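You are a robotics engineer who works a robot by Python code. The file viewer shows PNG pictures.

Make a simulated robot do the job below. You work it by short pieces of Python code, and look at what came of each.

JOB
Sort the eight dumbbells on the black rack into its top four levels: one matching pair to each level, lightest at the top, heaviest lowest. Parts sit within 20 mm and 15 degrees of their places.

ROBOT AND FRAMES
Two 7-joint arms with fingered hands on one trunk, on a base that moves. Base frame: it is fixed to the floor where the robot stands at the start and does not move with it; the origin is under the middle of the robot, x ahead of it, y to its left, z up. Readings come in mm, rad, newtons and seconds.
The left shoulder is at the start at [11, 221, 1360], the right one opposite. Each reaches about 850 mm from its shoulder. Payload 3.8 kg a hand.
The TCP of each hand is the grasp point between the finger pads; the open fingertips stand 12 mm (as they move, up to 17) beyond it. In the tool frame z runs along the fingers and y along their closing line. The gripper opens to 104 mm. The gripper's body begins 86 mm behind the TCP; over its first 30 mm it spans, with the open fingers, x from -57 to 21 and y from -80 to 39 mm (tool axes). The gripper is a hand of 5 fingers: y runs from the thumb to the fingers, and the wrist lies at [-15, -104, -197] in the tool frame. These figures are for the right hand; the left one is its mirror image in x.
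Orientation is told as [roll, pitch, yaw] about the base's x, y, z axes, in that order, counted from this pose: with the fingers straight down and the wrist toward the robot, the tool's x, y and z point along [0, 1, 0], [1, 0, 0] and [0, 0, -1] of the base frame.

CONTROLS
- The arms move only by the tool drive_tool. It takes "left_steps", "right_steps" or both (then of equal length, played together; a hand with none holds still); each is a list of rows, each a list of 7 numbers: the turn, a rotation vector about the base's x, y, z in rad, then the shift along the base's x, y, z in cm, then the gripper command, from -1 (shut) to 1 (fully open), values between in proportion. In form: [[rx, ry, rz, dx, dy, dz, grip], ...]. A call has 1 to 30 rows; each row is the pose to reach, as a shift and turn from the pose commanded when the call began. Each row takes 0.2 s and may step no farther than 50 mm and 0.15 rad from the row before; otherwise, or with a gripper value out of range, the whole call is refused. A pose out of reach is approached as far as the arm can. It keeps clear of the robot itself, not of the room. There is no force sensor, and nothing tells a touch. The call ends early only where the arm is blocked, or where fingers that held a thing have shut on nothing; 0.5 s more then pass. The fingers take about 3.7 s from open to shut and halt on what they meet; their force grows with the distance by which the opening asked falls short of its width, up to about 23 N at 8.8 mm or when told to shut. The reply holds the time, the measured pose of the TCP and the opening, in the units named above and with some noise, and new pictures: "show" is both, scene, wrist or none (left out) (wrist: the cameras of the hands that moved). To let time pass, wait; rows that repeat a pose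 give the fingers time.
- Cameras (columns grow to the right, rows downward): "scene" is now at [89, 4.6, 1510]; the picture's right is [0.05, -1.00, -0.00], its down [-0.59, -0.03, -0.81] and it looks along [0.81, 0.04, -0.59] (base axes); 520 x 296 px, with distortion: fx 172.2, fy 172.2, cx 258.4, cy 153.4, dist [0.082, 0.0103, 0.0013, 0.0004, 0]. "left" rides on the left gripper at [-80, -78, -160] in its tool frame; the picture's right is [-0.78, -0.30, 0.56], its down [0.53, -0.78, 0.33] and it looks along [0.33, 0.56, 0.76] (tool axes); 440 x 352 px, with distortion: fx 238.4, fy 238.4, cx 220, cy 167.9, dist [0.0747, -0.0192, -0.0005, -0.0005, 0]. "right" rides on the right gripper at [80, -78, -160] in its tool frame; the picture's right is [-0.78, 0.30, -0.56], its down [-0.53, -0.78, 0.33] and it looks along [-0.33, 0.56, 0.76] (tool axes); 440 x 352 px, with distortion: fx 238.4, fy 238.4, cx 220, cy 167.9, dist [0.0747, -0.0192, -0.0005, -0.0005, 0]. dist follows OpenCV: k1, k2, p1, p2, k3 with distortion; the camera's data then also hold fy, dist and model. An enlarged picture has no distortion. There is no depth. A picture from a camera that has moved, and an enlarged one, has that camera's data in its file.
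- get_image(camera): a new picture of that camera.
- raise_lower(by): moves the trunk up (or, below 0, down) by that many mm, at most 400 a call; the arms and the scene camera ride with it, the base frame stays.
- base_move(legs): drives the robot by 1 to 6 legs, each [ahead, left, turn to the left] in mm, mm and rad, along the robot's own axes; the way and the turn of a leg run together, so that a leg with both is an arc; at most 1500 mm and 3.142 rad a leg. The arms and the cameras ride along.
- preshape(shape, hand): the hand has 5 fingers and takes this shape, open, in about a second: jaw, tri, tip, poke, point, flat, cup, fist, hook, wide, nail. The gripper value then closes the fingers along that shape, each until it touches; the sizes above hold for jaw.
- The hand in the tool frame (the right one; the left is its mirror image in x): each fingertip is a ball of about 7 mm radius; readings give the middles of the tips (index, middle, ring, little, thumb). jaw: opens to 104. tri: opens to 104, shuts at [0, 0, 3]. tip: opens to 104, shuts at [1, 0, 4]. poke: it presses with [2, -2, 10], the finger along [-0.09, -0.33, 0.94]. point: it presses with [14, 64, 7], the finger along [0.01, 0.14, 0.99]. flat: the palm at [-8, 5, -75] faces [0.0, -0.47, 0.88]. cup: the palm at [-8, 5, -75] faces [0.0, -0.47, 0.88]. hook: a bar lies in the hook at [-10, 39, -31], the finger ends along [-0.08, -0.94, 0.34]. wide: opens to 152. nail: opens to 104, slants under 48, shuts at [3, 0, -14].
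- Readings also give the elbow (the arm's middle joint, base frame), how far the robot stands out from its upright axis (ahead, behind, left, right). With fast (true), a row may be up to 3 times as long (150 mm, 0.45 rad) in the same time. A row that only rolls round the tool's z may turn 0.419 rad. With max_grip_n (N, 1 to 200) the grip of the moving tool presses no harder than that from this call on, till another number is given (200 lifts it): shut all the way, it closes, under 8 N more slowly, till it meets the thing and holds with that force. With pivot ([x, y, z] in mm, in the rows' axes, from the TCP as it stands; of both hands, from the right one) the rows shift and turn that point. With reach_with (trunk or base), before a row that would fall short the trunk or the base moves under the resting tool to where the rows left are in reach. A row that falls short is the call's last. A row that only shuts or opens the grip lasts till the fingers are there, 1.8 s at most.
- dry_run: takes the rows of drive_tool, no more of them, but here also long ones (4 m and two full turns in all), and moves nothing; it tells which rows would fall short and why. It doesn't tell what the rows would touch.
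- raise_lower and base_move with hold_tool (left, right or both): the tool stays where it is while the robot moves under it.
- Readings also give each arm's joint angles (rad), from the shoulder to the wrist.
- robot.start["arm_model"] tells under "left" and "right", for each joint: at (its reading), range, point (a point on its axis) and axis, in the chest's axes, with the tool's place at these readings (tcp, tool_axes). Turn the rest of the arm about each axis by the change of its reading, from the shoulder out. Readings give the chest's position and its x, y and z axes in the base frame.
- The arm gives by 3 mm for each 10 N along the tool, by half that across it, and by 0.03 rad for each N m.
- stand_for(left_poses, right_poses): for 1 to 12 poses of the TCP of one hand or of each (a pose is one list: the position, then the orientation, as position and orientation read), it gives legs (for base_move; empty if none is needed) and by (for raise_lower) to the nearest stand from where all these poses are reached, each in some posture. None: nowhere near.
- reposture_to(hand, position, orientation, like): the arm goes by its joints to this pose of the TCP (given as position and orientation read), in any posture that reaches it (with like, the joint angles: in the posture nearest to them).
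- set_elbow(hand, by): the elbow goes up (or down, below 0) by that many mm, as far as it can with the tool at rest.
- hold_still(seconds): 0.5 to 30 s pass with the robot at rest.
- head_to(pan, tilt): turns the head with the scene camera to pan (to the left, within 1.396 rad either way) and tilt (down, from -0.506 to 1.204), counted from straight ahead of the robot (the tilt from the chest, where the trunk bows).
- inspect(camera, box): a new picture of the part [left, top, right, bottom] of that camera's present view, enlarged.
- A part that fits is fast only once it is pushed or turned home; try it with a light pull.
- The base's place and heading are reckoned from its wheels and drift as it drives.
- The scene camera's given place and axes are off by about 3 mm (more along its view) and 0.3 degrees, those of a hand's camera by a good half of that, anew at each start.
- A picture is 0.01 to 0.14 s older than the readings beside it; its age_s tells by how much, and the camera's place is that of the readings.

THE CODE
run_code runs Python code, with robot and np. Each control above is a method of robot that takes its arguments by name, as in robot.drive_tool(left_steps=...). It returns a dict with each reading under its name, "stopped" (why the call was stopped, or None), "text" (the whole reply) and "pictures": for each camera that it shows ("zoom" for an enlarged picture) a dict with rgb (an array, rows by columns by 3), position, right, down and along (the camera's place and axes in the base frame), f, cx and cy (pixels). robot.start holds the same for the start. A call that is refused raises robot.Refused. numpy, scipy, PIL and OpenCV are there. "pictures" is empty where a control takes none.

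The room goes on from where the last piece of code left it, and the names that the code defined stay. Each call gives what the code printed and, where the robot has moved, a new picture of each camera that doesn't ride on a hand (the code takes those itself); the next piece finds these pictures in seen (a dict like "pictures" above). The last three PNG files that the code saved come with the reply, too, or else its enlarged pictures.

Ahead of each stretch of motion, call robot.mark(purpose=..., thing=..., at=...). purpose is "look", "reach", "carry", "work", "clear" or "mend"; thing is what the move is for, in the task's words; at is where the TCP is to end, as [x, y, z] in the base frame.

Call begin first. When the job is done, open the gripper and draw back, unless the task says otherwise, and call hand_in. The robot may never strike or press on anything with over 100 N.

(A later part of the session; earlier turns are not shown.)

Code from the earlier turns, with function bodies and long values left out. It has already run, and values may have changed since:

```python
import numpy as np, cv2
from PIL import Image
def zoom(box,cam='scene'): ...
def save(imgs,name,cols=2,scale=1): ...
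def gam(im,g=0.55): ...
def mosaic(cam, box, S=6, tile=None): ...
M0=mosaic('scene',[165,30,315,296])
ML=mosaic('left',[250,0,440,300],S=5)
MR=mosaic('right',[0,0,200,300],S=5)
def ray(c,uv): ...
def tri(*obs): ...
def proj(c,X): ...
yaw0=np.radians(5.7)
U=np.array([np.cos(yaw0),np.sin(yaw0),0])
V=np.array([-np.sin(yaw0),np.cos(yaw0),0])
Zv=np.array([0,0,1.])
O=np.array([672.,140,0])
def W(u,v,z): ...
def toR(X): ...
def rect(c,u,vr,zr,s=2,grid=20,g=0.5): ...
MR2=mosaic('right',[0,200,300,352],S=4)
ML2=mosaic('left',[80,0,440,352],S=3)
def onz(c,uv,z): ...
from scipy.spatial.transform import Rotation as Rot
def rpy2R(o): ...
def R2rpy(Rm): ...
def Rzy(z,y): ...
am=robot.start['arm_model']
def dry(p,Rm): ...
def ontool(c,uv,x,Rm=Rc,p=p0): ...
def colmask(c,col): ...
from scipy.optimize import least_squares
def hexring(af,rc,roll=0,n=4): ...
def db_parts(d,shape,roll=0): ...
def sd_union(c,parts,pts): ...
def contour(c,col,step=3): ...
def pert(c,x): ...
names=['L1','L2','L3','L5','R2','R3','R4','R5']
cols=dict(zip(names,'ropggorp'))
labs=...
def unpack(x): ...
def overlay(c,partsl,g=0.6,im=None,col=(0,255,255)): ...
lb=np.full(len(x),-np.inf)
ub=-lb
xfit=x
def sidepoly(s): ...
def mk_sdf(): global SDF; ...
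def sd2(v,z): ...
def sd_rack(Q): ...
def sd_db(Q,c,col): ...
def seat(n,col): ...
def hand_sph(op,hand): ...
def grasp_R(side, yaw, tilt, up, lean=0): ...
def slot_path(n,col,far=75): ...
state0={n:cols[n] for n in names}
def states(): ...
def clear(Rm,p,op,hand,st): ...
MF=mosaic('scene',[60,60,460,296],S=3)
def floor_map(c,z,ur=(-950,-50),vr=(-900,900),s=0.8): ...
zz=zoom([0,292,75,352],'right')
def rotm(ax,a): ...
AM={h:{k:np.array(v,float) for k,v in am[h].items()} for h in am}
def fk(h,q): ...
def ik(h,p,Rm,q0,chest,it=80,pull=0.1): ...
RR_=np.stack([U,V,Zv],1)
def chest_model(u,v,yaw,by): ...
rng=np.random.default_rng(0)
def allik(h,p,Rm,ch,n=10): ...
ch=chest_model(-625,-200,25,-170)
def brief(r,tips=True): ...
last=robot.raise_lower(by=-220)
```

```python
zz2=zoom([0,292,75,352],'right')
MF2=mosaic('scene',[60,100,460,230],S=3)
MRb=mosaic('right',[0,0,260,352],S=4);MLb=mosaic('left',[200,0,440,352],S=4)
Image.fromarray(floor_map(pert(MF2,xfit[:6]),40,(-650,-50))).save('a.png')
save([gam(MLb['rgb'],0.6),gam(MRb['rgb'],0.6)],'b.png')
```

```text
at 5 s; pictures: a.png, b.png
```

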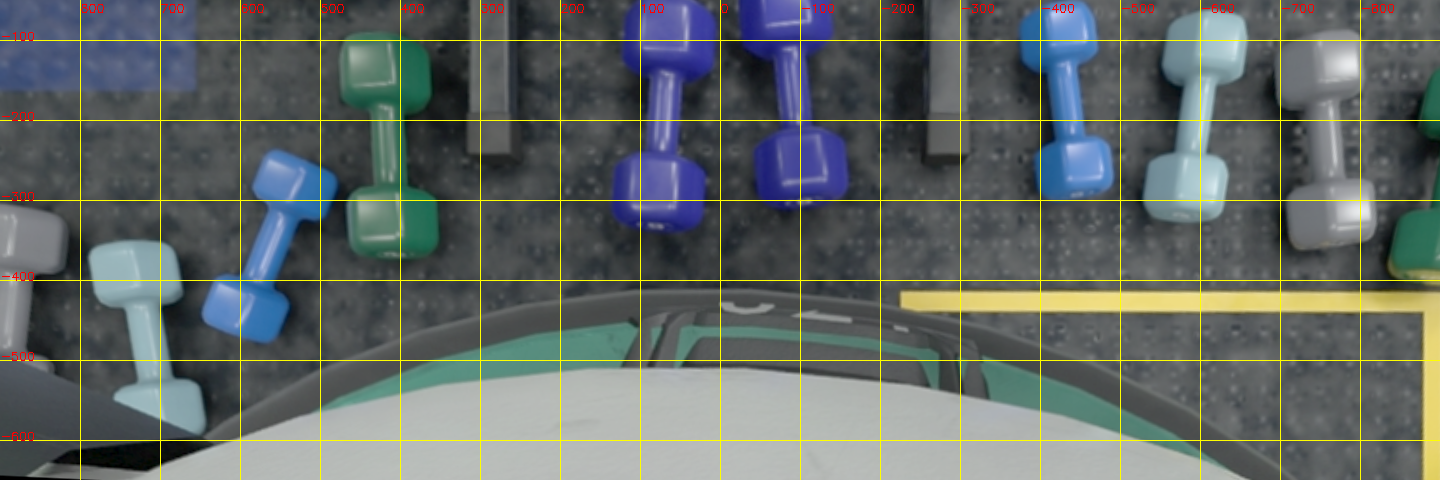

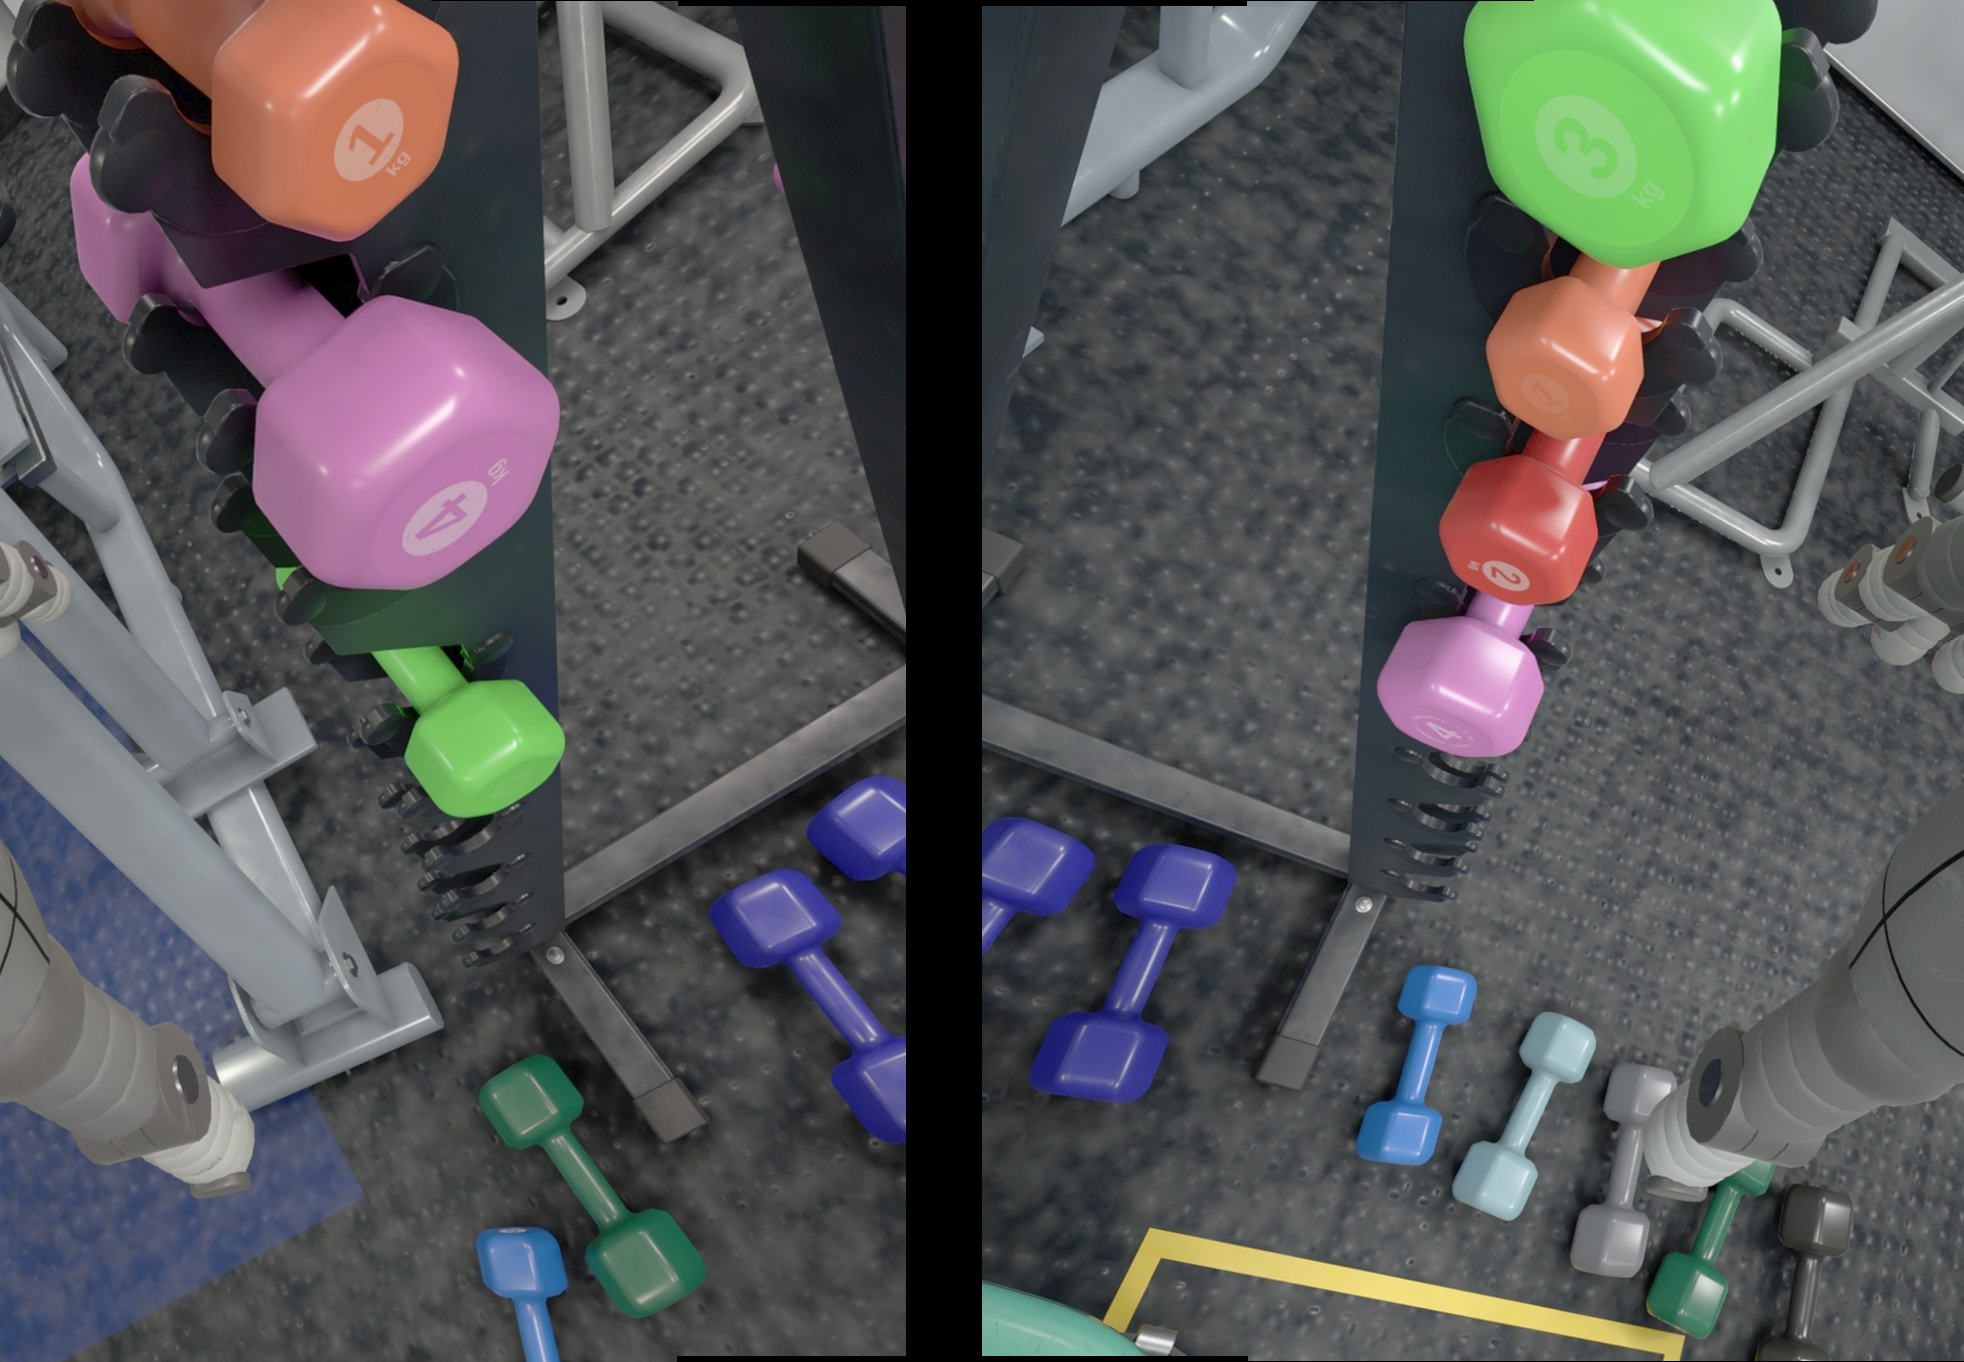

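```python
print(MLb['rgb'].shape,MRb['rgb'].shape)
wR=max(MLb['rgb'].shape[1],MRb['rgb'].shape[1]);print(wR)
views=[(0,M0,names),(1,ML,names[:4]),(2,MR,names[4:]),(1,MLb,['L2','L3','L5']),(2,MRb,names[4:]),(0,MF,['L5','R5'])]
labs2={(0,n):labs[n][0] for n in names};labs2.update({(1 if n[0]=='L' else 2,n):labs[n][1] for n in names if labs[n][1]})
labs2.update({(3,'L2'):(369,141),(3,'L3'):(444,517),(4,'R2'):(1586-wR,146),(4,'R3'):(1545-wR,393),(4,'R4'):(1506-wR,576),(4,'R5'):(1443-wR,730)})
feat=[[(0,(225,1395)),(1,(481,1208)),(3,(555,955)),(5,(403,270))],[(0,(675,1372)),(2,(449,1152)),(4,(1363-wR,905)),(5,(595,262))]]
CT2={(j,col):contour(v[1],col) for j,v in enumerate(views) for col in 'orgp'}
x=xfit.copy()
for thr,fs in ((6,1.5),(3.5,1.0)):
    _,D,Ps,Lb=unpack(x);sel={}
    for j,(i,c,ns) in enumerate(views):
        cc=pert(c,x[6*i:6*i+6])
        for n in ns:
            p=CT2[(j,cols[n])];s=sd_union(cc,Ps[n],p);sel[(j,n)]=p[np.abs(s)<thr]
    def res(x):
        _,D,Ps,Lb=unpack(x);r=[];cc=[pert(c,x[6*i:6*i+6]) for i,c,ns in views]
        for (j,n),p in sel.items():
            s=sd_union(cc[j],Ps[n],p); r.append(0.5*np.sign(s)*fs*np.sqrt(np.log1p((s/fs)**2)))
            if (j,n) in labs2: r.append((proj(cc[j],Lb[n])-labs2[(j,n)])*0.8)
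        for f in feat:
            X,_=tri(*[(cc[j],uv) for j,uv in f])
            for j,uv in f: r.append(proj(cc[j],X)-uv)
        r.append(x[:18]/np.r_[2,2,4,4,4,4,1.2,1.2,2.5,2.5,2.5,2.5,1.2,1.2,2.5,2.5,2.5,2.5])
        return np.concatenate(r)
    sol=least_squares(res,x,bounds=(lb,ub),x_scale=np.r_[np.ones(19),0.01,0.01,0.01,np.ones(40)],max_nfev=12);x=sol.x
    print(sol.cost)
xfit2=x
cams,D,Ps,Lb=unpack(x)
print(x[:18],x[18],x[19:22].round(3).tolist());print(D)
for n in names: print(n,toR(Lb[n]),toR(Lb[n])[0]+D[cols[n]][2]/2,seat(n,cols[n]))
print(tri((pert(MR2,x[12:18]),(182,524)),(pert(MRb,x[12:18]),(1156-wR,1340))))
for z in (100,200,300,400):print(z,onz(pert(MR2,x[12:18]),(20,465),z),onz(pert(MRb,x[12:18]),(10,1283),z))
```

```text
(1362, 906, 3) (1361, 982, 3)
982
732.3859657089441
522.8611308099663
[  1.75   1.1   -4.99   0.94 -10.09  -0.21  -0.75  -1.76   0.98  -6.59   0.91   5.56  -1.68   0.13   3.06  -1.2   -3.86  -1.01] 5.633954412764192 [0.125, 0.804, 0.121]
{'o': array([ 46.16,  36.26, 163.83,  13.52]), 'r': array([ 56.18,  46.64, 185.71,  14.85]), 'g': array([ 67.56,  50.26, 203.34,  15.67]), 'p': array([ 76.79,  57.32, 213.55,  16.64])}
L1 [ -67.99   81.99 1366.25] 24.861601299144056 [  23.7    80.5  1369.85]
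L2 [ -57.42  107.61 1276.48] 24.49757116807241 [  23.7   105.5  1280.52]
L3 [ -82.82  136.45 1173.89] 23.960946317504437 [  23.7   133.5  1178.94]
L5 [-77.76 178.77 898.44] 23.915066048263412 [ 23.7  175.3  905.17]
R2 [ -75.66 -107.3  1272.6 ] 26.01408490363943 [  23.7  -107.8  1276.37]
R3 [ -57.34 -128.98 1164.3 ] 24.569199706331702 [  23.7  -129.5  1169.52]
R4 [ -67.96 -151.04 1060.07] 24.89689316338479 [  23.7  -151.8  1066.15]
R5 [ -82.29 -176.4   896.43] 24.49081506991709 [  23.7  -177.    905.34]
(array([ 199.98, -187.75,   59.31]), array([0.11, 0.11]))
100 [212.75   3.33 100.  ] [212.12 -21.63 100.  ]
200 [225.43   2.98 200.  ] [226.67 -20.1  200.  ]
300 [238.1    2.64 300.  ] [241.22 -18.58 300.  ]
400 [250.78   2.3  400.  ] [255.76 -17.05 400.  ]
at 5 s; pictures: none, as the robot has not moved
```

```python
UM=24.3;UF,UB=-7,55.6
def chest_of(r): return np.array(r['chest position']),np.array(r['chest axes']).T
def moved_chest(r,u,v,yaw):
    cp,cR=chest_of(r);bx,by,bh=r['robot x, y, heading']
    Rz=Rot.from_euler('z',yaw0+np.radians(yaw)-bh).as_matrix()
    return W(u,v,0)+Rz@(cp-[bx,by,0]),Rz@cR
def jpath(h,q0,q1,ch,st,n=11,op=104):
    for s in np.linspace(0,1,n):
        p,Rm,Pj,_=fk(h,np.array(q0)*(1-s)+np.array(q1)*s)
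        p=ch[1]@p+ch[0];Rm=ch[1]@Rm
        print(round(s,2),toR(p).round(),'wrist',toR(ch[1]@Pj[5]+ch[0]).round(),clear(RR_.T@Rm,toR(p),op,h,st)[:2])
ch0=chest_of(last);ch1=moved_chest(last,-600,-200,20)
c=seat('R3','o')
Rr=grasp_R('R',6,-3,1);Rf=grasp_R('R',120,-3,-1)
qR,e,m,el=ik('right',W(*(c+[63,0,0]-Rr[:,2]*110)),RR_@Rr,[1.1,0.8,-0.9,1.06,0.4,1.0,1.0],ch1);print(qR,e,m,toR(el))
qL,e,m,el=ik('left',W(*(c+[-63,0,0]-Rf[:,2]*100)),RR_@Rf,[1.72,0.32,-1.41,1.7,-1.97,0.87,0.56],ch1);print(qL,e,m,toR(el))
jpath('right',last['right_joint angles'],qR,ch0,state0)
jpath('left',last['left_joint angles'],qL,ch1,state0)
for a_,b_,col,st in list(states())[:3]:
    af,lh,L,rh=D[col]
    for n in (a_,b_):
        for P in slot_path(n,col)[[0,-1]]:
            o1=ik('right',W(*(P+[(L-lh)/2,0,0])),RR_@Rr,qR,ch1);o2=ik('left',W(*(P-[(L-lh)/2,0,0])),RR_@Rf,qL,ch1)
            print(n,o1[0],round(o1[1]),o2[0],round(o2[1]),toR(o2[3]).round())
```

```text
[ 1.12  0.94 -0.83  1.15  0.35  1.14  1.26] 3.043237508956522e-13 0.8696652305083177 [-240.17 -538.89 1041.1 ]
[ 1.86  0.77 -1.3   2.18 -1.85  1.    0.69] 4.665772844969477e-13 0.33716265608049856 [-474.99  278.9  1171.43]
0.0 [-211. -203. 1275.] wrist [-317. -207. 1472.] (np.float64(71.45998787441371), 'i1')
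0.1 [-137. -197. 1276.] wrist [-276. -243. 1446.] (np.float64(41.11234699857837), 'itip')
0.2 [ -71. -207. 1284.] wrist [-239. -279. 1414.] (np.float64(50.94664430393082), 'itip')
0.3 [ -16. -233. 1295.] wrist [-207. -317. 1376.] (np.float64(56.99699899030161), 't2')
0.4 [  22. -268. 1302.] wrist [-181. -354. 1334.] (np.float64(83.54566999284988), 'ttip')
0.5 [  43. -306. 1304.] wrist [-163. -392. 1288.] (np.float64(119.70079676707832), 'ttip')
0.6 [  45. -341. 1298.] wrist [-152. -430. 1239.] (np.float64(149.72960059443585), 'ttip')
0.7 [  31. -368. 1281.] wrist [-148. -467. 1190.] (np.float64(168.96638151294772), 'ttip')
0.8 [   2. -386. 1253.] wrist [-152. -504. 1141.] (np.float64(184.06964883305312), 'ttip')
0.9 [ -39. -397. 1214.] wrist [-163. -540. 1094.] (np.float64(196.53658334877022), 'ttip')
1.0 [ -93. -404. 1164.] wrist [-180. -575. 1049.] (np.float64(199.2235749444344), 'ttip')
0.0 [-253.  312. 1275.] wrist [-357.  290. 1472.] (np.float64(186.96008865723527), 'ptip')
0.1 [-191.  344. 1315.] wrist [-338.  258. 1460.] (np.float64(164.13544894504224), 'cam')
0.2 [-151.  354. 1382.] wrist [-323.  226. 1445.] (np.float64(138.42089286190674), 'cam')
0.3 [-130.  324. 1457.] wrist [-310.  194. 1427.] (np.float64(121.65847620859131), 'cam')
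0.4 [-124.  249. 1516.] wrist [-299.  164. 1407.] (np.float64(111.65260959595815), 'cam')
0.5 [-127.  142. 1535.] wrist [-292.  134. 1385.] (np.float64(94.82053921164528), 't0')
0.6 [-134.   30. 1504.] wrist [-289.  105. 1361.] (np.float64(78.86397141405239), 't1')
0.7 [-139.  -61. 1428.] wrist [-288.   78. 1336.] (np.float64(77.45503917695022), 't1')
0.8 [-140. -110. 1329.] wrist [-291.   53. 1310.] (np.float64(51.46994600420247), 'itip')
0.9 [-134. -113. 1233.] wrist [-298.   30. 1284.] (np.float64(46.62036951094424), 'ttip')
1.0 [-125.  -80. 1164.] wrist [-308.    9. 1258.] (np.float64(40.622254269825504), 'ttip')
R3 [ 1.22  0.69 -0.86  1.06  0.25  1.01  1.2 ] 0 [ 1.93  0.47 -1.41  1.81 -1.86  0.93  0.64] 0 [-409.  220. 1191.]
R3 [ 1.27  0.87 -0.85  1.12  0.29  1.03  1.34] 0 [ 2.08  0.24 -1.41  1.65 -1.81  0.99  0.73] 0 [-383.  160. 1236.]
R1 [ 1.7   0.56 -0.99  0.91  0.2   0.77  1.46] 0 [ 2.21  0.35 -1.19  1.32 -1.46  1.24  0.27] 0 [-419.  183. 1275.]
R1 [ 1.81  0.68 -1.03  0.88  0.17  0.83  1.64] 0 [ 2.36  0.09 -1.19  1.03 -1.44  1.28  0.28] 0 [-408.  108. 1314.]
R2 [ 1.48  0.63 -0.93  0.97  0.22  0.9   1.34] 0 [ 2.07  0.46 -1.27  1.68 -1.63  1.09  0.49] 0 [-420.  215. 1232.]
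R2 [ 1.56  0.78 -0.95  0.98  0.23  0.94  1.49] 0 [ 2.2   0.22 -1.26  1.47 -1.61  1.14  0.55] 0 [-398.  152. 1273.]
R3 [ 1.27  0.65 -0.87  0.96  0.23  1.05  1.23] 0 [ 1.93  0.49 -1.4   1.86 -1.87  0.95  0.67] 0 [-414.  225. 1193.]
R3 [ 1.31  0.82 -0.87  1.02  0.26  1.07  1.36] 0 [ 2.08  0.26 -1.4   1.7  -1.82  1.    0.77] 0 [-387.  166. 1237.]
R4 [ 1.11  0.6  -0.83  0.82  0.2   1.26  1.14] 0 [ 1.74  0.44 -1.51  1.91 -2.19  0.86  0.82] 0 [-399.  217. 1138.]
R4 [ 1.1   0.8  -0.8   0.95  0.24  1.25  1.26] 0 [ 1.95  0.22 -1.55  1.78 -2.09  0.89  0.96] 0 [-369.  159. 1197.]
R2 [ 1.46  0.66 -0.92  1.02  0.24  0.87  1.33] 0 [ 2.07  0.45 -1.27  1.65 -1.63  1.08  0.47] 0 [-418.  212. 1232.]
R2 [ 1.54  0.8  -0.94  1.04  0.25  0.91  1.48] 0 [ 2.2   0.21 -1.27  1.44 -1.6   1.13  0.54] 0 [-396.  148. 1273.]
at 5 s; pictures: none, as the robot has not moved
```

```python
pt=W(60,-300,1170)
qR,e,m,el=ik('right',pt,RR_@Rr,qR,ch1)
jpath('right',last['right_joint angles'],qR,ch0,state0)
p,Rm,_,_=fk('right',qR);p=ch0[1]@p+ch0[0];Rm=ch0[1]@Rm
robot.mark(purpose='reach',thing='the orange 1 kg dumbbell on the right',at=list(W(*(seat('R3','o')+[63,0,0]))))
last=robot.reposture_to(hand='right',position=p.tolist(),orientation=R2rpy(Rm).tolist(),like=qR.tolist());brief(last);print(toR(p),qR)
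```

```text
0.0 [-211. -203. 1275.] wrist [-317. -207. 1472.] (np.float64(71.45998787441371), 'i1')
0.1 [-136. -201. 1276.] wrist [-275. -249. 1445.] (np.float64(45.068817983961935), 'itip')
0.2 [ -69. -218. 1284.] wrist [-238. -293. 1410.] (np.float64(62.50371612764724), 'itip')
0.3 [ -16. -252. 1294.] wrist [-209. -336. 1370.] (np.float64(72.05246618320501), 't2')
0.4 [  20. -296. 1302.] wrist [-186. -380. 1326.] (np.float64(106.98883468476023), 'ttip')
0.5 [  36. -344. 1303.] wrist [-172. -423. 1279.] (np.float64(151.09020273123514), 'ttip')
0.6 [  31. -386. 1297.] wrist [-166. -466. 1230.] (np.float64(186.29725782357409), 'ttip')
0.7 [  10. -417. 1282.] wrist [-169. -507. 1182.] (np.float64(212.9185087035109), 'ttip')
0.8 [ -26. -437. 1255.] wrist [-180. -548. 1136.] (np.float64(233.46613677489077), 'ttip')
0.9 [ -74. -447. 1218.] wrist [-197. -586. 1093.] (np.float64(239.85183538881353), 'ttip')
1.0 [-133. -452. 1170.] wrist [-221. -623. 1055.] (np.float64(251.30799982810532), 'ttip')
Traceback (most recent call last):
  File "code24", line 7, in <module>
    last=robot.reposture_to(hand='right',position=p.tolist(),orientation=R2rpy(Rm).tolist(),like=qR.tolist());brief(last);print(toR(p),qR)
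Refused: it found no way there; nothing moved
at 5 s; pictures: scene
```

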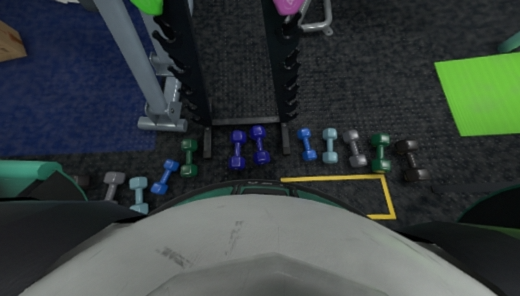

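```python
def dev(h,q0,q1):
    P=np.array([fk(h,np.array(q0)*(1-s)+np.array(q1)*s)[0] for s in np.linspace(0,1,21)])
    d=P[-1]-P[0];t=np.clip((P-P[0])@d/(d@d),0,1);return np.linalg.norm(P-P[0]-t[:,None]*d,axis=1).max()
pt=W(100,-260,1190)
qR,e,m,el=ik('right',pt,RR_@Rr,qR,ch1);print(qR,dev('right',last['right_joint angles'],qR))
jpath('right',last['right_joint angles'],qR,ch0,state0)
p,Rm,_,_=fk('right',qR);p=ch0[1]@p+ch0[0];Rm=ch0[1]@Rm
try:
    last=robot.reposture_to(hand='right',position=p.tolist(),orientation=R2rpy(Rm).tolist(),like=qR.tolist());brief(last);print(toR(p),qR)
except robot.Refused as ex: print(ex)
```

```text
[ 1.21  0.88 -0.78  0.98  0.23  1.19  1.4 ] 214.92039057110347
0.0 [-211. -203. 1275.] wrist [-317. -207. 1472.] (np.float64(71.45998787441371), 'i1')
0.1 [-134. -198. 1284.] wrist [-276. -244. 1451.] (np.float64(47.11264960925646), 'itip')
0.2 [ -64. -212. 1302.] wrist [-238. -283. 1424.] (np.float64(56.27945346680022), 'ttip')
0.3 [  -8. -244. 1321.] wrist [-205. -323. 1390.] (np.float64(65.70069698964396), 'ttip')
0.4 [  31. -285. 1335.] wrist [-178. -363. 1352.] (np.float64(96.75159397493577), 'ttip')
0.5 [  51. -330. 1343.] wrist [-157. -404. 1309.] (np.float64(140.02044711053964), 'ttip')
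0.6 [  52. -369. 1339.] wrist [-144. -446. 1264.] (np.float64(175.17846945870488), 'ttip')
0.7 [  37. -399. 1323.] wrist [-139. -486. 1216.] (np.float64(199.82729350411282), 'ttip')
0.8 [   9. -417. 1293.] wrist [-141. -527. 1168.] (np.float64(219.1001526288275), 'ttip')
0.9 [ -30. -427. 1248.] wrist [-151. -566. 1121.] (np.float64(225.80745761522934), 'ttip')
1.0 [ -80. -434. 1190.] wrist [-168. -604. 1075.] (np.float64(236.10470091155042), 'ttip')
it found no way there; nothing moved
at 5 s; pictures: scene
```

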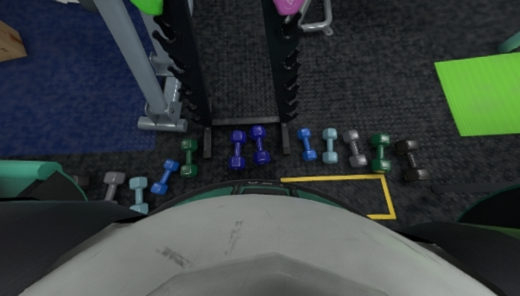

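```python
def minclear(h,q0,q1,ch,st,n=15):
    o=[];zs=[]
    for s in np.linspace(0,1,n):
        p,Rm,Pj,_=fk(h,np.array(q0)*(1-s)+np.array(q1)*s);p=ch[1]@p+ch[0];zs.append(p[2])
        o.append(clear(RR_.T@ch[1]@Rm,toR(p),104,h,st)[0])
    return round(min(o)),round(min(zs)-min(zs[0],zs[-1]))
for yaw in (6,25,40):
  for pt in ((60,-300,1170),(60,-300,1100),(90,-400,1170),(90,-300,1170)):
    q,e,m,el=ik('right',W(*pt),RR_@grasp_R('R',yaw,-3,1),qR,ch1);print(yaw,pt,q,round(dev('right',last['right_joint angles'],q)),minclear('right',last['right_joint angles'],q,ch0,state0))
for lean in (-70,-45,0,45,70):
  for yaw,tilt in ((120,0),(100,20)):
   for pt in ((-150,-50,1170),(-180,50,1170)):
    q,e,m,el=ik('left',W(*pt),RR_@grasp_R('R',yaw,tilt,-1,lean),qL,ch1);print(lean,yaw,pt,q,round(dev('left',last['left_joint angles'],q)),minclear('left',last['left_joint angles'],q,ch1,state0))
```

```text
6 (60, -300, 1170) [ 0.98  1.05 -0.66  1.21  0.32  1.19  1.35] 221 (47, 0)
6 (60, -300, 1100) [ 0.87  0.97 -0.63  1.11  0.27  1.31  1.29] 243 (43, 0)
6 (90, -400, 1170) [ 1.17  0.99 -0.68  0.73  0.2   1.51  1.56] 274 (52, 0)
6 (90, -300, 1170) [ 1.12  0.95 -0.73  0.99  0.25  1.27  1.41] 232 (48, 0)
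25 (60, -300, 1170) [ 0.65  1.21 -0.45  1.57  0.61  0.85  0.9 ] 169 (47, 0)
25 (60, -300, 1100) [ 0.56  1.12 -0.46  1.48  0.55  0.97  0.85] 189 (45, 0)
25 (90, -400, 1170) [ 0.74  1.25 -0.5   1.25  0.51  1.09  1.15] 209 (51, 0)
25 (90, -300, 1170) [ 0.81  1.12 -0.54  1.41  0.49  0.88  1.  ] 174 (47, 0)
40 (60, -300, 1170) [ 0.34  1.19 -0.15  1.79  0.86  0.62  0.45] 145 (42, 0)
40 (60, -300, 1100) [ 0.3   1.12 -0.25  1.71  0.79  0.76  0.43] 162 (38, 0)
40 (90, -400, 1170) [ 0.36  1.4  -0.26  1.53  0.9   0.9   0.69] 176 (56, -6)
40 (90, -300, 1170) [ 0.53  1.12 -0.28  1.66  0.72  0.61  0.58] 147 (42, 0)
-70 120 (-150, -50, 1170) [ 2.18  0.74 -1.72  2.45 -2.62  1.38  0.4 ] 337 (55, -14)
-70 120 (-180, 50, 1170) [ 1.71  1.22 -1.29  2.51 -2.63  1.17  0.03] 295 (36, 0)
-70 100 (-150, -50, 1170) [ 2.48  0.4  -1.74  2.17 -1.95  1.65  0.38] 388 (65, -19)
-70 100 (-180, 50, 1170) [ 2.36  0.82 -1.67  2.39 -2.09  1.66  0.17] 375 (78, -10)
-45 120 (-150, -50, 1170) [ 2.07  0.79 -1.5   2.39 -2.28  1.27  0.49] 336 (64, 0)
-45 120 (-180, 50, 1170) [ 1.79  1.22 -1.22  2.49 -2.16  1.13  0.15] 306 (65, 0)
-45 100 (-150, -50, 1170) [ 2.41  0.45 -1.63  2.08 -1.74  1.59  0.58] 384 (56, -2)
-45 100 (-180, 50, 1170) [ 2.32  0.84 -1.56  2.27 -1.81  1.61  0.38] 377 (86, 0)
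0 120 (-150, -50, 1170) [ 1.87  0.88 -1.24  2.22 -1.7   1.06  0.6 ] 315 (63, 0)
0 120 (-180, 50, 1170) [ 1.74  1.22 -1.09  2.26 -1.45  1.04  0.25] 286 (74, 0)
0 100 (-150, -50, 1170) [ 2.21  0.6  -1.43  1.99 -1.49  1.42  0.94] 367 (46, 0)
0 100 (-180, 50, 1170) [ 2.15  0.93 -1.36  2.11 -1.44  1.46  0.72] 356 (73, 0)
45 120 (-150, -50, 1170) [ 1.61  0.93 -1.06  2.09 -1.18  0.85  0.65] 266 (33, 0)
45 120 (-180, 50, 1170) [ 1.54  1.22 -0.99  2.06 -0.86  0.97  0.31] 238 (44, 0)
45 100 (-150, -50, 1170) [ 1.92  0.77 -1.21  2.03 -1.38  1.13  1.34] 327 (48, 0)
45 100 (-180, 50, 1170) [ 1.85  1.07 -1.12  2.06 -1.19  1.19  1.06] 306 (65, 0)
70 120 (-150, -50, 1170) [ 1.44  0.94 -0.98  2.05 -0.9   0.74  0.67] 236 (12, 0)
70 120 (-180, 50, 1170) [ 1.39  1.21 -0.92  1.99 -0.56  0.92  0.36] 211 (38, 0)
70 100 (-150, -50, 1170) [ 1.76  0.87 -1.12  2.1  -1.38  0.88  1.59] 296 (37, 0)
70 100 (-180, 50, 1170) [ 1.66  1.17 -1.01  2.1  -1.07  0.95  1.25] 267 (58, 0)
at 5 s; pictures: none, as the robot has not moved
```

```python
qR,e,m,el=ik('right',W(90,-300,1170),RR_@grasp_R('R',25,-3,1),qR,ch1)
p,Rm,_,_=fk('right',qR);p=ch0[1]@p+ch0[0];Rm=ch0[1]@Rm
last=robot.reposture_to(hand='right',position=p.tolist(),orientation=R2rpy(Rm).tolist(),like=qR.tolist());brief(last);print(toR(p),qR)
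```

```text
Traceback (most recent call last):
  File "code27", line 4, in <module>
    last=robot.reposture_to(hand='right',position=p.tolist(),orientation=R2rpy(Rm).tolist(),like=qR.tolist());brief(last);print(toR(p),qR)
Refused: it found no way there; nothing moved
at 5 s; pictures: scene
```

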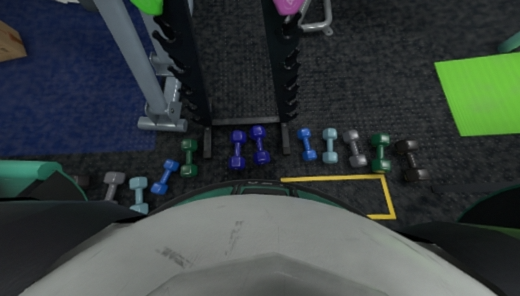

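```python
def pose_of(r,h): return np.array(r[h+'_position'],float),rpy2R(r[h+'_orientation'])
CMD={h:pose_of(last,h) for h in ('left','right')};GR={'left':1.,'right':1.}
def rows_for(h,poses,grips=None):
    p0_,R0_=CMD[h];out=[]
    for i,(p,Rm) in enumerate(poses):
        g=GR[h] if grips is None else (grips[i] if np.ndim(grips) else grips)
        out.append([float(v) for v in np.r_[Rot.from_matrix(Rm@R0_.T).as_rotvec(),(p-p0_)/10,g]])
    return out
def jposes(h,q0,q1,ch,n):
    o=[]
    for s in np.linspace(0,1,n+1)[1:]:
        p,Rm,_,_=fk(h,np.array(q0)*(1-s)+np.array(q1)*s);o.append((ch[1]@p+ch[0],ch[1]@Rm))
    return o
def stepmax(h,ps):
    ps=[CMD[h]]+list(ps)
    return max(np.linalg.norm(a[0]-b[0]) for a,b in zip(ps,ps[1:])),max(Rot.from_matrix(a[1]@b[1].T).magnitude() for a,b in zip(ps,ps[1:]))
qR,e,m,el=ik('right',W(88,-270,1170),RR_@Rr,[1.1,0.8,-0.9,1.06,0.4,1.0,1.0],ch1)
pr=jposes('right',last['right_joint angles'],qR,ch0,22);print(qR,stepmax('right',pr))
print(robot.dry_run(right_steps=rows_for('right',pr))['text'])
for sg in (1,-1):
    ex=jposes('right',qR,qR+[0,0,0,0,0,0,sg*3.2],ch0,8)
    print(sg,robot.dry_run(right_steps=rows_for('right',pr+ex))['text'])
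qL,e,m,el=ik('left',W(-160,-60,1170),RR_@Rf,[1.72,0.32,-1.41,1.7,-1.97,0.87,0.56],ch1)
qL2=qL.copy();qL2[4]+=np.pi;qL2[5]*=-1;qL2[6]-=np.pi
for q in (qL,qL2):
    pl=jposes('left',last['left_joint angles'],q,ch0,22);print(q,stepmax('left',pl),minclear('left',last['left_joint angles'],q,ch0,state0),minclear('left',last['left_joint angles'],q,ch1,state0))
    print(robot.dry_run(left_steps=rows_for('left',pl))['text'])
```

```text
[ 1.16  0.95 -0.83  1.05  0.32  1.21  1.34] (np.float64(36.7714311652667), 0.13867196741629167)
every row is in reach
right fingertips at the last pose, as now bent (base frame): [[618.0, -302.0, 1227.0], [634.0, -309.0, 1228.0], [647.0, -320.0, 1228.0], [652.0, -343.0, 1225.0], [625.0, -300.0, 1110.0]]
1 right hand would fall short: row 28, 29, 30 (row 28: joint 3, 7 at its end (1 is at the shoulder); short by 15.0 mm and 0.454 rad; another posture of the arm reaches the last pose; with reach_with the robot looks for a place from which the rows are in reach)
right fingertips at the last pose, as now bent (base frame): [[661.0, -309.0, 1212.0], [646.0, -301.0, 1213.0], [630.0, -295.0, 1210.0], [613.0, -294.0, 1193.0], [610.0, -411.0, 1237.0]]
-1 right hand would fall short: row 30 (row 30: the arm is stretched; short by 6.0 mm and 2.443 rad; another posture of the arm reaches the last pose; with reach_with the robot looks for a place from which the rows are in reach)
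right fingertips at the last pose, as now bent (base frame): [[661.0, -311.0, 1214.0], [647.0, -302.0, 1214.0], [631.0, -294.0, 1209.0], [616.0, -293.0, 1190.0], [601.0, -408.0, 1238.0]]
[ 1.85  0.9  -1.23  2.29 -1.78  1.03  0.67] (np.float64(53.41219342168867), 0.21351883471159733) (80, 0) (75, 0)
left hand would fall short: row 16, 17 (row 16: the arm would meet the other arm; short by 42.0 mm and 0.192 rad; another posture of the arm reaches the last pose; with reach_with the robot looks for a place from which the rows are in reach)
left fingertips at the last pose, as now bent (base frame): [[470.0, -24.0, 1111.0], [457.0, -35.0, 1110.0], [442.0, -43.0, 1108.0], [418.0, -38.0, 1110.0], [460.0, -22.0, 1227.0]]
[ 1.85  0.9  -1.23  2.29  1.36 -1.03 -2.47] (np.float64(29.126905588704123), 0.17578937776059583) (1, 0) (16, 0)
left hand would fall short: row 19, 20, 21, 22 (row 19: joint 1, 7 at its end (1 is at the shoulder); short by 4.0 mm and 0.681 rad; another posture of the arm reaches the last pose; with reach_with the robot looks for a place from which the rows are in reach)
left fingertips at the last pose, as now bent (base frame): [[470.0, -24.0, 1111.0], [457.0, -35.0, 1110.0], [442.0, -43.0, 1108.0], [418.0, -38.0, 1110.0], [460.0, -22.0, 1227.0]]
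at 5 s; pictures: scene
```

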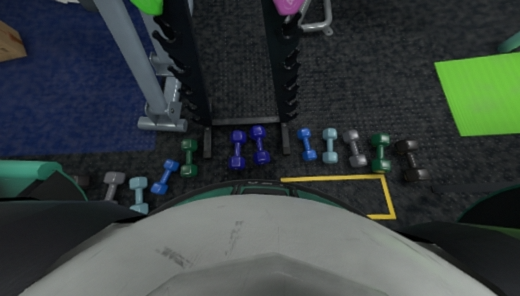

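```python
from scipy.spatial.transform import Slerp
def resample(h,ps,n,dl=48,da=0.145,ease=0.0):
    ps=[CMD[h]]+list(ps)
    d=[max(np.linalg.norm(a[0]-b[0])/dl,Rot.from_matrix(a[1]@b[1].T).magnitude()/da,1e-6) for a,b in zip(ps,ps[1:])]
    s=np.r_[0,np.cumsum(d)];t=np.linspace(0,1,n+1)[1:];t=np.clip((1-ease)*t+ease*(3*t**2-2*t**3),0,1)*s[-1]
    P=np.array([p for p,_ in ps]);sl=Slerp(s,Rot.from_matrix([r for _,r in ps]))
    return [(np.array([np.interp(x_,s,P[:,k]) for k in range(3)]),sl(x_).as_matrix()) for x_ in t]
qL,e,m,el=ik('left',W(-170,-40,1180),RR_@grasp_R('R',120,-3,-1,20),[1.72,0.32,-1.41,1.7,-1.97,0.87,0.56],ch1)
pl=resample('left',jposes('left',last['left_joint angles'],qL,ch0,40),30)
pr=resample('right',jposes('right',last['right_joint angles'],qR,ch0,40),30,ease=0.3)
print(qL,stepmax('left',pl),stepmax('right',pr),minclear('left',last['left_joint angles'],qL,ch0,state0),minclear('right',last['right_joint angles'],qR,ch0,state0))
print(robot.dry_run(left_steps=rows_for('left',pl),right_steps=rows_for('right',pr))['text'])
ex=jposes('left',qL,qL+[0,0,0,0,0,0,-1.8],ch0,5)
print(robot.dry_run(left_steps=rows_for('left',pl[1::2]+ex),right_steps=rows_for('right',pr[1::2]+[pr[-1]]*5))['text'])
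```

```text
[ 1.73  1.   -1.09  2.23 -1.45  0.94  0.62] (np.float64(34.69947225166014), 0.1393440528518331) (np.float64(23.238587178093134), 0.08971285534067468) (76, 0) (46, 0)
left hand would fall short: row 26, 27, 30 (row 26: joint 5, 7 at its end (1 is at the shoulder); short by 0.0 mm and 0.087 rad; another posture of the arm reaches the last pose; with reach_with the robot looks for a place from which the rows are in reach)
left fingertips at the last pose, as now bent (base frame): [[451.0, -14.0, 1122.0], [439.0, -25.0, 1127.0], [424.0, -33.0, 1132.0], [402.0, -26.0, 1138.0], [473.0, 13.0, 1234.0]]
right fingertips at the last pose, as now bent (base frame): [[618.0, -302.0, 1227.0], [634.0, -309.0, 1228.0], [647.0, -320.0, 1228.0], [652.0, -343.0, 1225.0], [625.0, -300.0, 1110.0]]
left hand would fall short: row 13, 14, 15 (row 13: joint 5, 7 at its end (1 is at the shoulder); short by 1.0 mm and 0.105 rad; another posture of the arm reaches the last pose; with reach_with the robot looks for a place from which the rows are in reach)
left fingertips at the last pose, as now bent (base frame): [[457.0, -32.0, 1153.0], [451.0, -27.0, 1138.0], [446.0, -17.0, 1124.0], [442.0, 7.0, 1119.0], [350.0, -23.0, 1199.0]]
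right fingertips at the last pose, as now bent (base frame): [[618.0, -302.0, 1227.0], [634.0, -309.0, 1228.0], [647.0, -320.0, 1228.0], [652.0, -343.0, 1225.0], [625.0, -300.0, 1110.0]]
at 5 s; pictures: scene
```

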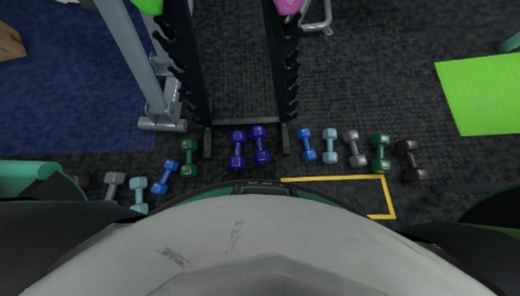

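```python
from scipy.interpolate import CubicSpline, PchipInterpolator
def jspline(h,qs,ss,ch,n=50):
    cs_=CubicSpline(ss,np.array(qs),bc_type='natural');o=[]
    for s in np.linspace(0,1,n+1)[1:]:
        p,Rm,_,_=fk(h,cs_(s));o.append((ch[1]@p+ch[0],ch[1]@Rm))
    return o
def pclear(h,ps,st,op=104): return min((round(clear(RR_.T@Rm,toR(p),op,h,st)[0],1),i,clear(RR_.T@Rm,toR(p),op,h,st)[1]) for i,(p,Rm) in enumerate(ps))
q0=np.array(last['left_joint angles']);cands={}
for q5 in (0.4,-0.1,-0.5):
    for q3 in (-0.5,-0.9,-1.2):
        qm=q0*0.45+qL*0.55;qm[4]=q5;qm[5]=0;qm[0]+=-(q3+0.9)*0.9;qm[2]=q3;qm[6]=0.2
        pl=resample('left',jspline('left',[q0,qm,qL],[0,0.55,1],ch0),30);cands[(q5,q3)]=pl
        ex=jposes('left',qL,qL+[0,0,0,0,0,0,-1.8],ch0,5)
        print(q5,q3,np.round(stepmax('left',pl),3).tolist(),pclear('left',pl,state0),robot.dry_run(left_steps=rows_for('left',pl),right_steps=rows_for('right',pr))['text'][:100].split('\n')[0],'|',robot.dry_run(left_steps=rows_for('left',pl[1::2]+ex),right_steps=rows_for('right',pr[1::2]+[pr[-1]]*5))['text'][:90].split('\n')[0])
```

```text
0.4 -0.5 [34.617, 0.142] (np.float64(30.7), 4, 'itip') left hand would fall short: row 25, 26, 27, 28, 30 (row 25: joint 5, 7 at its end (1 is at the shoul | left hand would fall short: row 13, 14, 15 (row 13: joint 5, 7 at its end (1 is at the sho
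0.4 -0.9 [31.978, 0.138] (np.float64(13.0), 9, 'ttip') left hand would fall short: row 25, 26, 27, 28, 30 (row 25: joint 5, 7 at its end (1 is at the shoul | left hand would fall short: row 13, 14, 15 (row 13: joint 5, 7 at its end (1 is at the sho
0.4 -1.2 [31.438, 0.135] (np.float64(10.3), 9, 'ttip') left hand would fall short: row 25, 26, 27, 28, 30 (row 25: joint 5, 7 at its end (1 is at the shoul | left hand would fall short: row 13, 14, 15 (row 13: joint 5, 7 at its end (1 is at the sho
-0.1 -0.5 [38.059, 0.14] (np.float64(68.5), 1, 'itip') left hand would fall short: row 25, 26, 30 (row 25: joint 5, 7 at its end (1 is at the shoulder); sh | left hand would fall short: row 15 (row 15: joint 1, 7 at its end (1 is at the shoulder); 
-0.1 -0.9 [36.642, 0.137] (np.float64(69.1), 1, 'itip') left hand would fall short: row 25, 26, 27, 30 (row 25: joint 5, 7 at its end (1 is at the shoulder) | left hand would fall short: row 13, 14, 15 (row 13: joint 5, 7 at its end (1 is at the sho
-0.1 -1.2 [37.235, 0.135] (np.float64(65.3), 4, 'i2') left hand would fall short: row 25, 26, 27, 30 (row 25: joint 5, 7 at its end (1 is at the shoulder) | left hand would fall short: row 13, 14, 15 (row 13: joint 5, 7 at its end (1 is at the sho
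-0.5 -0.5 [41.846, 0.142] (np.float64(79.7), 21, 'cam') left hand would fall short: row 30 (row 30: joint 1, 7 at its end (1 is at the shoulder); short by 1 | left hand would fall short: row 15 (row 15: joint 1, 7 at its end (1 is at the shoulder); 
-0.5 -0.9 [42.065, 0.14] (np.float64(82.1), 1, 'itip') left hand would fall short: row 30 (row 30: joint 1, 7 at its end (1 is at the shoulder); short by 1 | left hand would fall short: row 15 (row 15: joint 1, 7 at its end (1 is at the shoulder); 
-0.5 -1.2 [44.765, 0.139] (np.float64(82.7), 1, 'itip') left hand would fall short: row 25, 30 (row 25: joint 6 at its end (1 is at the shoulder); short by  | left hand would fall short: row 15 (row 15: joint 1, 7 at its end (1 is at the shoulder);
at 5 s; pictures: scene
```

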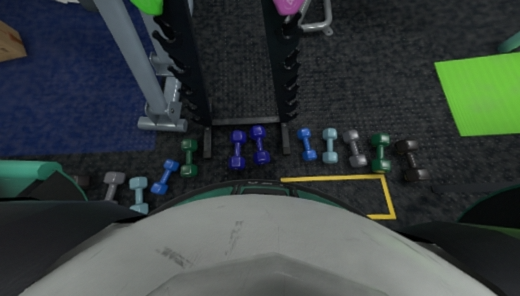

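```python
def drive(pl=None,pr=None,gl=None,gr=None,check=True,**kw):
    global last
    a={}
    if pl is not None:a['left_steps']=rows_for('left',pl,gl)
    if pr is not None:a['right_steps']=rows_for('right',pr,gr)
    if check:
        t=robot.dry_run(**a)['text']
        if not t.startswith('every row is in reach'): raise RuntimeError(t)
    last=robot.drive_tool(**a,**kw)
    for h,ps in (('left',pl),('right',pr)):
        if ps is not None:
            CMD[h]=(ps[-1][0].copy(),ps[-1][1].copy());GR[h]=a[h+'_steps'][-1][6]
            if last['stopped']: CMD[h]=pose_of(last,h)
    if last['stopped']: print(last['text']);raise RuntimeError('stopped: '+str(last['stopped']))
    return last
def err():
    for h in CMD:
        p,Rm=pose_of(last,h);print(h,'read-cmd',RR_.T@(p-CMD[h][0]),'rot(mrad)',(1000*RR_.T@Rot.from_matrix(Rm@CMD[h][1].T).as_rotvec()).round())
qm=q0*0.42+qL*0.58;qm[4]=-0.3
pl=resample('left',jposes('left',q0,qm,ch0,30),22,ease=0.2);pr=resample('right',jposes('right',last['right_joint angles'],qR,ch0,40),22,ease=0.3)
print(qm,stepmax('left',pl),stepmax('right',pr),pclear('left',pl,state0),minclear('left',qm,qL,ch1,state0),dev('left',qm,qL))
drive(pl,pr);brief(last);err()
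```

```text
[ 1.8   0.97 -0.92  1.9  -0.3  -0.3   0.49] (np.float64(23.3650162617309), 0.11867147003805074) (np.float64(31.399002198690948), 0.12223726604925218) (np.float64(70.5), 17, 't2') (75, 0) 84.71097212194691
t 10.2 stopped None
left [-132.37   28.09 1511.9 ] op 103.8 q [1.756, 0.937, -0.85, 1.904, -0.182, -0.295, 0.335]
     [[-6.7, 57.8, 3.2], [10.3, 59.0, 3.6], [27.8, 60.0, -1.0], [43.3, 56.6, -19.0], [0.2, -59.3, 2.1]]
right [ -91.21 -437.6  1167.5 ] op 103.7 q [1.328, 1.004, -1.134, 1.04, 0.527, 1.255, 1.25]
     [[6.4, 57.8, 2.7], [-10.6, 58.8, 4.0], [-27.6, 59.0, -0.1], [-42.8, 58.0, -18.7], [0.5, -58.7, 3.3]]
chest [17.3, 0.5, 1136.1] [0.9871, 0.0, -0.1604] base [-1.7, -3.6, 0.0] [-209.0, 247.0] [661.0, 316.0, 522.0, 542.0]
left joints allow a turn about the tool's z of [0.698, -1.222]
right joints allow a turn about the tool's z of [1.396, -0.524]
left read-cmd [ 1.86  1.26 -1.29] rot(mrad) [ 5. -1.  3.]
right read-cmd [ 3.89 -0.2  -2.5 ] rot(mrad) [-3.  2.  1.]
at 10 s; pictures: scene
```

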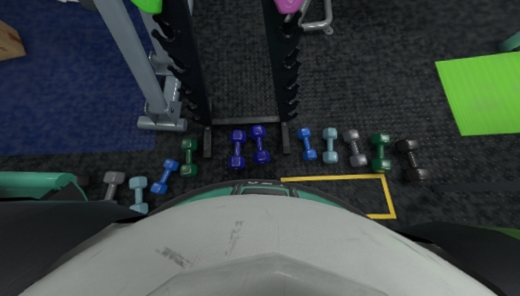

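```python
ch0=chest_of(last);ch1=moved_chest(last,-600,-200,20)
qL,e,m,el=ik('left',W(-150,-66,1170),RR_@Rf,qL,ch1);print(qL,dev('left',last['left_joint angles'],qL),minclear('left',last['left_joint angles'],qL,ch0,state0))
p,Rm,_,_=fk('left',qL);p=ch0[1]@p+ch0[0];Rm=ch0[1]@Rm
last=robot.reposture_to(hand='left',position=p.tolist(),orientation=R2rpy(Rm).tolist(),like=qL.tolist());brief(last,False)
assert not last['stopped']
def leg_to(r,u,v,yaw):
    bx,by,bh=r['robot x, y, heading'];d=W(u,v,0)[:2]-[bx,by];th=yaw0+np.radians(yaw)-bh
    a=-(bh+th/2);k=(th/2)/np.sin(th/2) if abs(th)>1e-6 else 1
    return [float(k*(np.cos(a)*d[0]-np.sin(a)*d[1])),float(k*(np.sin(a)*d[0]+np.cos(a)*d[1])),float(th)]
lg=leg_to(last,-603,-200,20);print(lg)
last=robot.base_move(legs=[lg]);brief(last,False);print(W(-603,-200,0),yaw0+np.radians(20))
```

```text
[ 1.87  0.85 -1.25  2.26 -1.79  1.03  0.69] 114.18908093224945 (73, 0)
t 12.5 stopped None
left [-222.37 -150.76 1170.4 ] op 103.8 q [2.07, 0.887, -1.445, 2.264, -1.742, 0.911, 0.716]
right [ -91.82 -437.64 1166.7 ] op 103.7 q [1.326, 1.007, -1.134, 1.045, 0.527, 1.253, 1.248]
chest [17.2, 0.5, 1135.9] [0.987, 0.0, -0.1604] base [-1.7, -3.6, 0.0] [-209.0, 247.0] [660.0, 316.0, 488.0, 542.0]
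[66.11264412936336, -134.34111433315636, 0.44854961776254265]
t 14.6 stopped None
left [-150.85  -66.45 1169.6 ] op 103.8 q [2.068, 0.887, -1.443, 2.262, -1.738, 0.909, 0.716]
right [  91.8  -268.34 1167.4 ] op 103.7 q [1.326, 1.005, -1.134, 1.045, 0.527, 1.253, 1.248]
chest [111.5, -110.6, 1135.4] [0.8866, 0.4336, -0.161] base [95.2, -117.4, 0.456] [-209.0, 247.0] [661.0, 366.0, 487.0, 543.0]
[  91.85 -118.9     0.  ] 0.44854961776254265
at 15 s; pictures: scene
```

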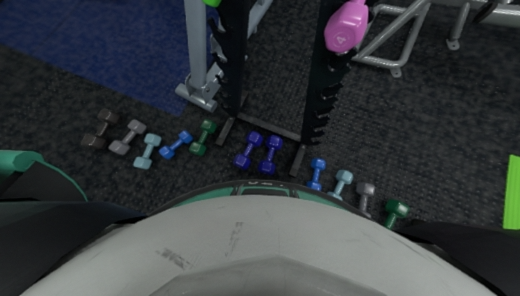

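```python
last=robot.head_to(pan=-0.3,tilt=0.05);brief(last,False)
CMD={h:pose_of(last,h) for h in ('left','right')}
XC={'scene':xfit2[:6].copy(),'left':xfit2[6:12].copy(),'right':xfit2[12:18].copy()}
S1=mosaic('scene',[170,60,370,260],S=6);L1=mosaic('left',[0,0,440,352],S=2.5);R1=mosaic('right',[0,0,440,352],S=2.5);rd1=last
SH=xfit2[19:22]
def db_world(c,col,Rd=None,roll=0):
    Rd=np.eye(3) if Rd is None else Rd
    return [(P@Rd.T+c)@RR_.T+O for P in db_parts(D[col],SH,roll)]
def draw(c,cam,st,r,extra=[],g=0.55,rack=True):
    cc=pert(c,XC[cam])
    parts=[P for n,col in st.items() for P in db_world(seat(n,col),col)]+extra
    parts=[P for P in parts if ((P-cc['position'])@cc['along']).min()>20]
    im=overlay(cc,parts,g)
    if rack:
      for s in 'LR':
        for u in (UF,UB):
            P=np.array([W(u,v,z) for v,z in sidepoly(s)[1:-1]]);P=P[(P-cc['position'])@cc['along']>30]
            cv2.polylines(im,[(proj(cc,P)*8).astype(np.int32)],False,(255,255,0),1,cv2.LINE_AA,3)
    for h in ('left','right'):
        p,Rm=pose_of(r,h)
        for t in r[h+'_fingertips']:
            X=p+Rm@t;d=(X-cc['position'])@cc['along']
            if d>20: cv2.circle(im,tuple(int(v) for v in proj(cc,X)*8),int(7*cc['f']/d*8),(255,0,0),1,cv2.LINE_AA,3)
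    return im
state=dict(state0)
Image.fromarray(draw(S1,'scene',state,last)).save('a.png');Image.fromarray(draw(L1,'left',state,last)).save('b.png');Image.fromarray(draw(R1,'right',state,last)).save('c.png')
```

```text
t 16.4 stopped None
left [-149.55  -64.57 1170.  ] op 103.8 q [2.068, 0.887, -1.443, 2.262, -1.738, 0.909, 0.716]
right [  91.05 -266.86 1167.2 ] op 103.7 q [1.326, 1.005, -1.134, 1.044, 0.527, 1.253, 1.248]
chest [110.5, -109.3, 1135.5] [0.8869, 0.4333, -0.1605] base [95.0, -117.3, 0.454] [-209.0, 247.0] [661.0, 366.0, 488.0, 542.0]
at 16 s; pictures: scene, a.png, b.png, c.png
```

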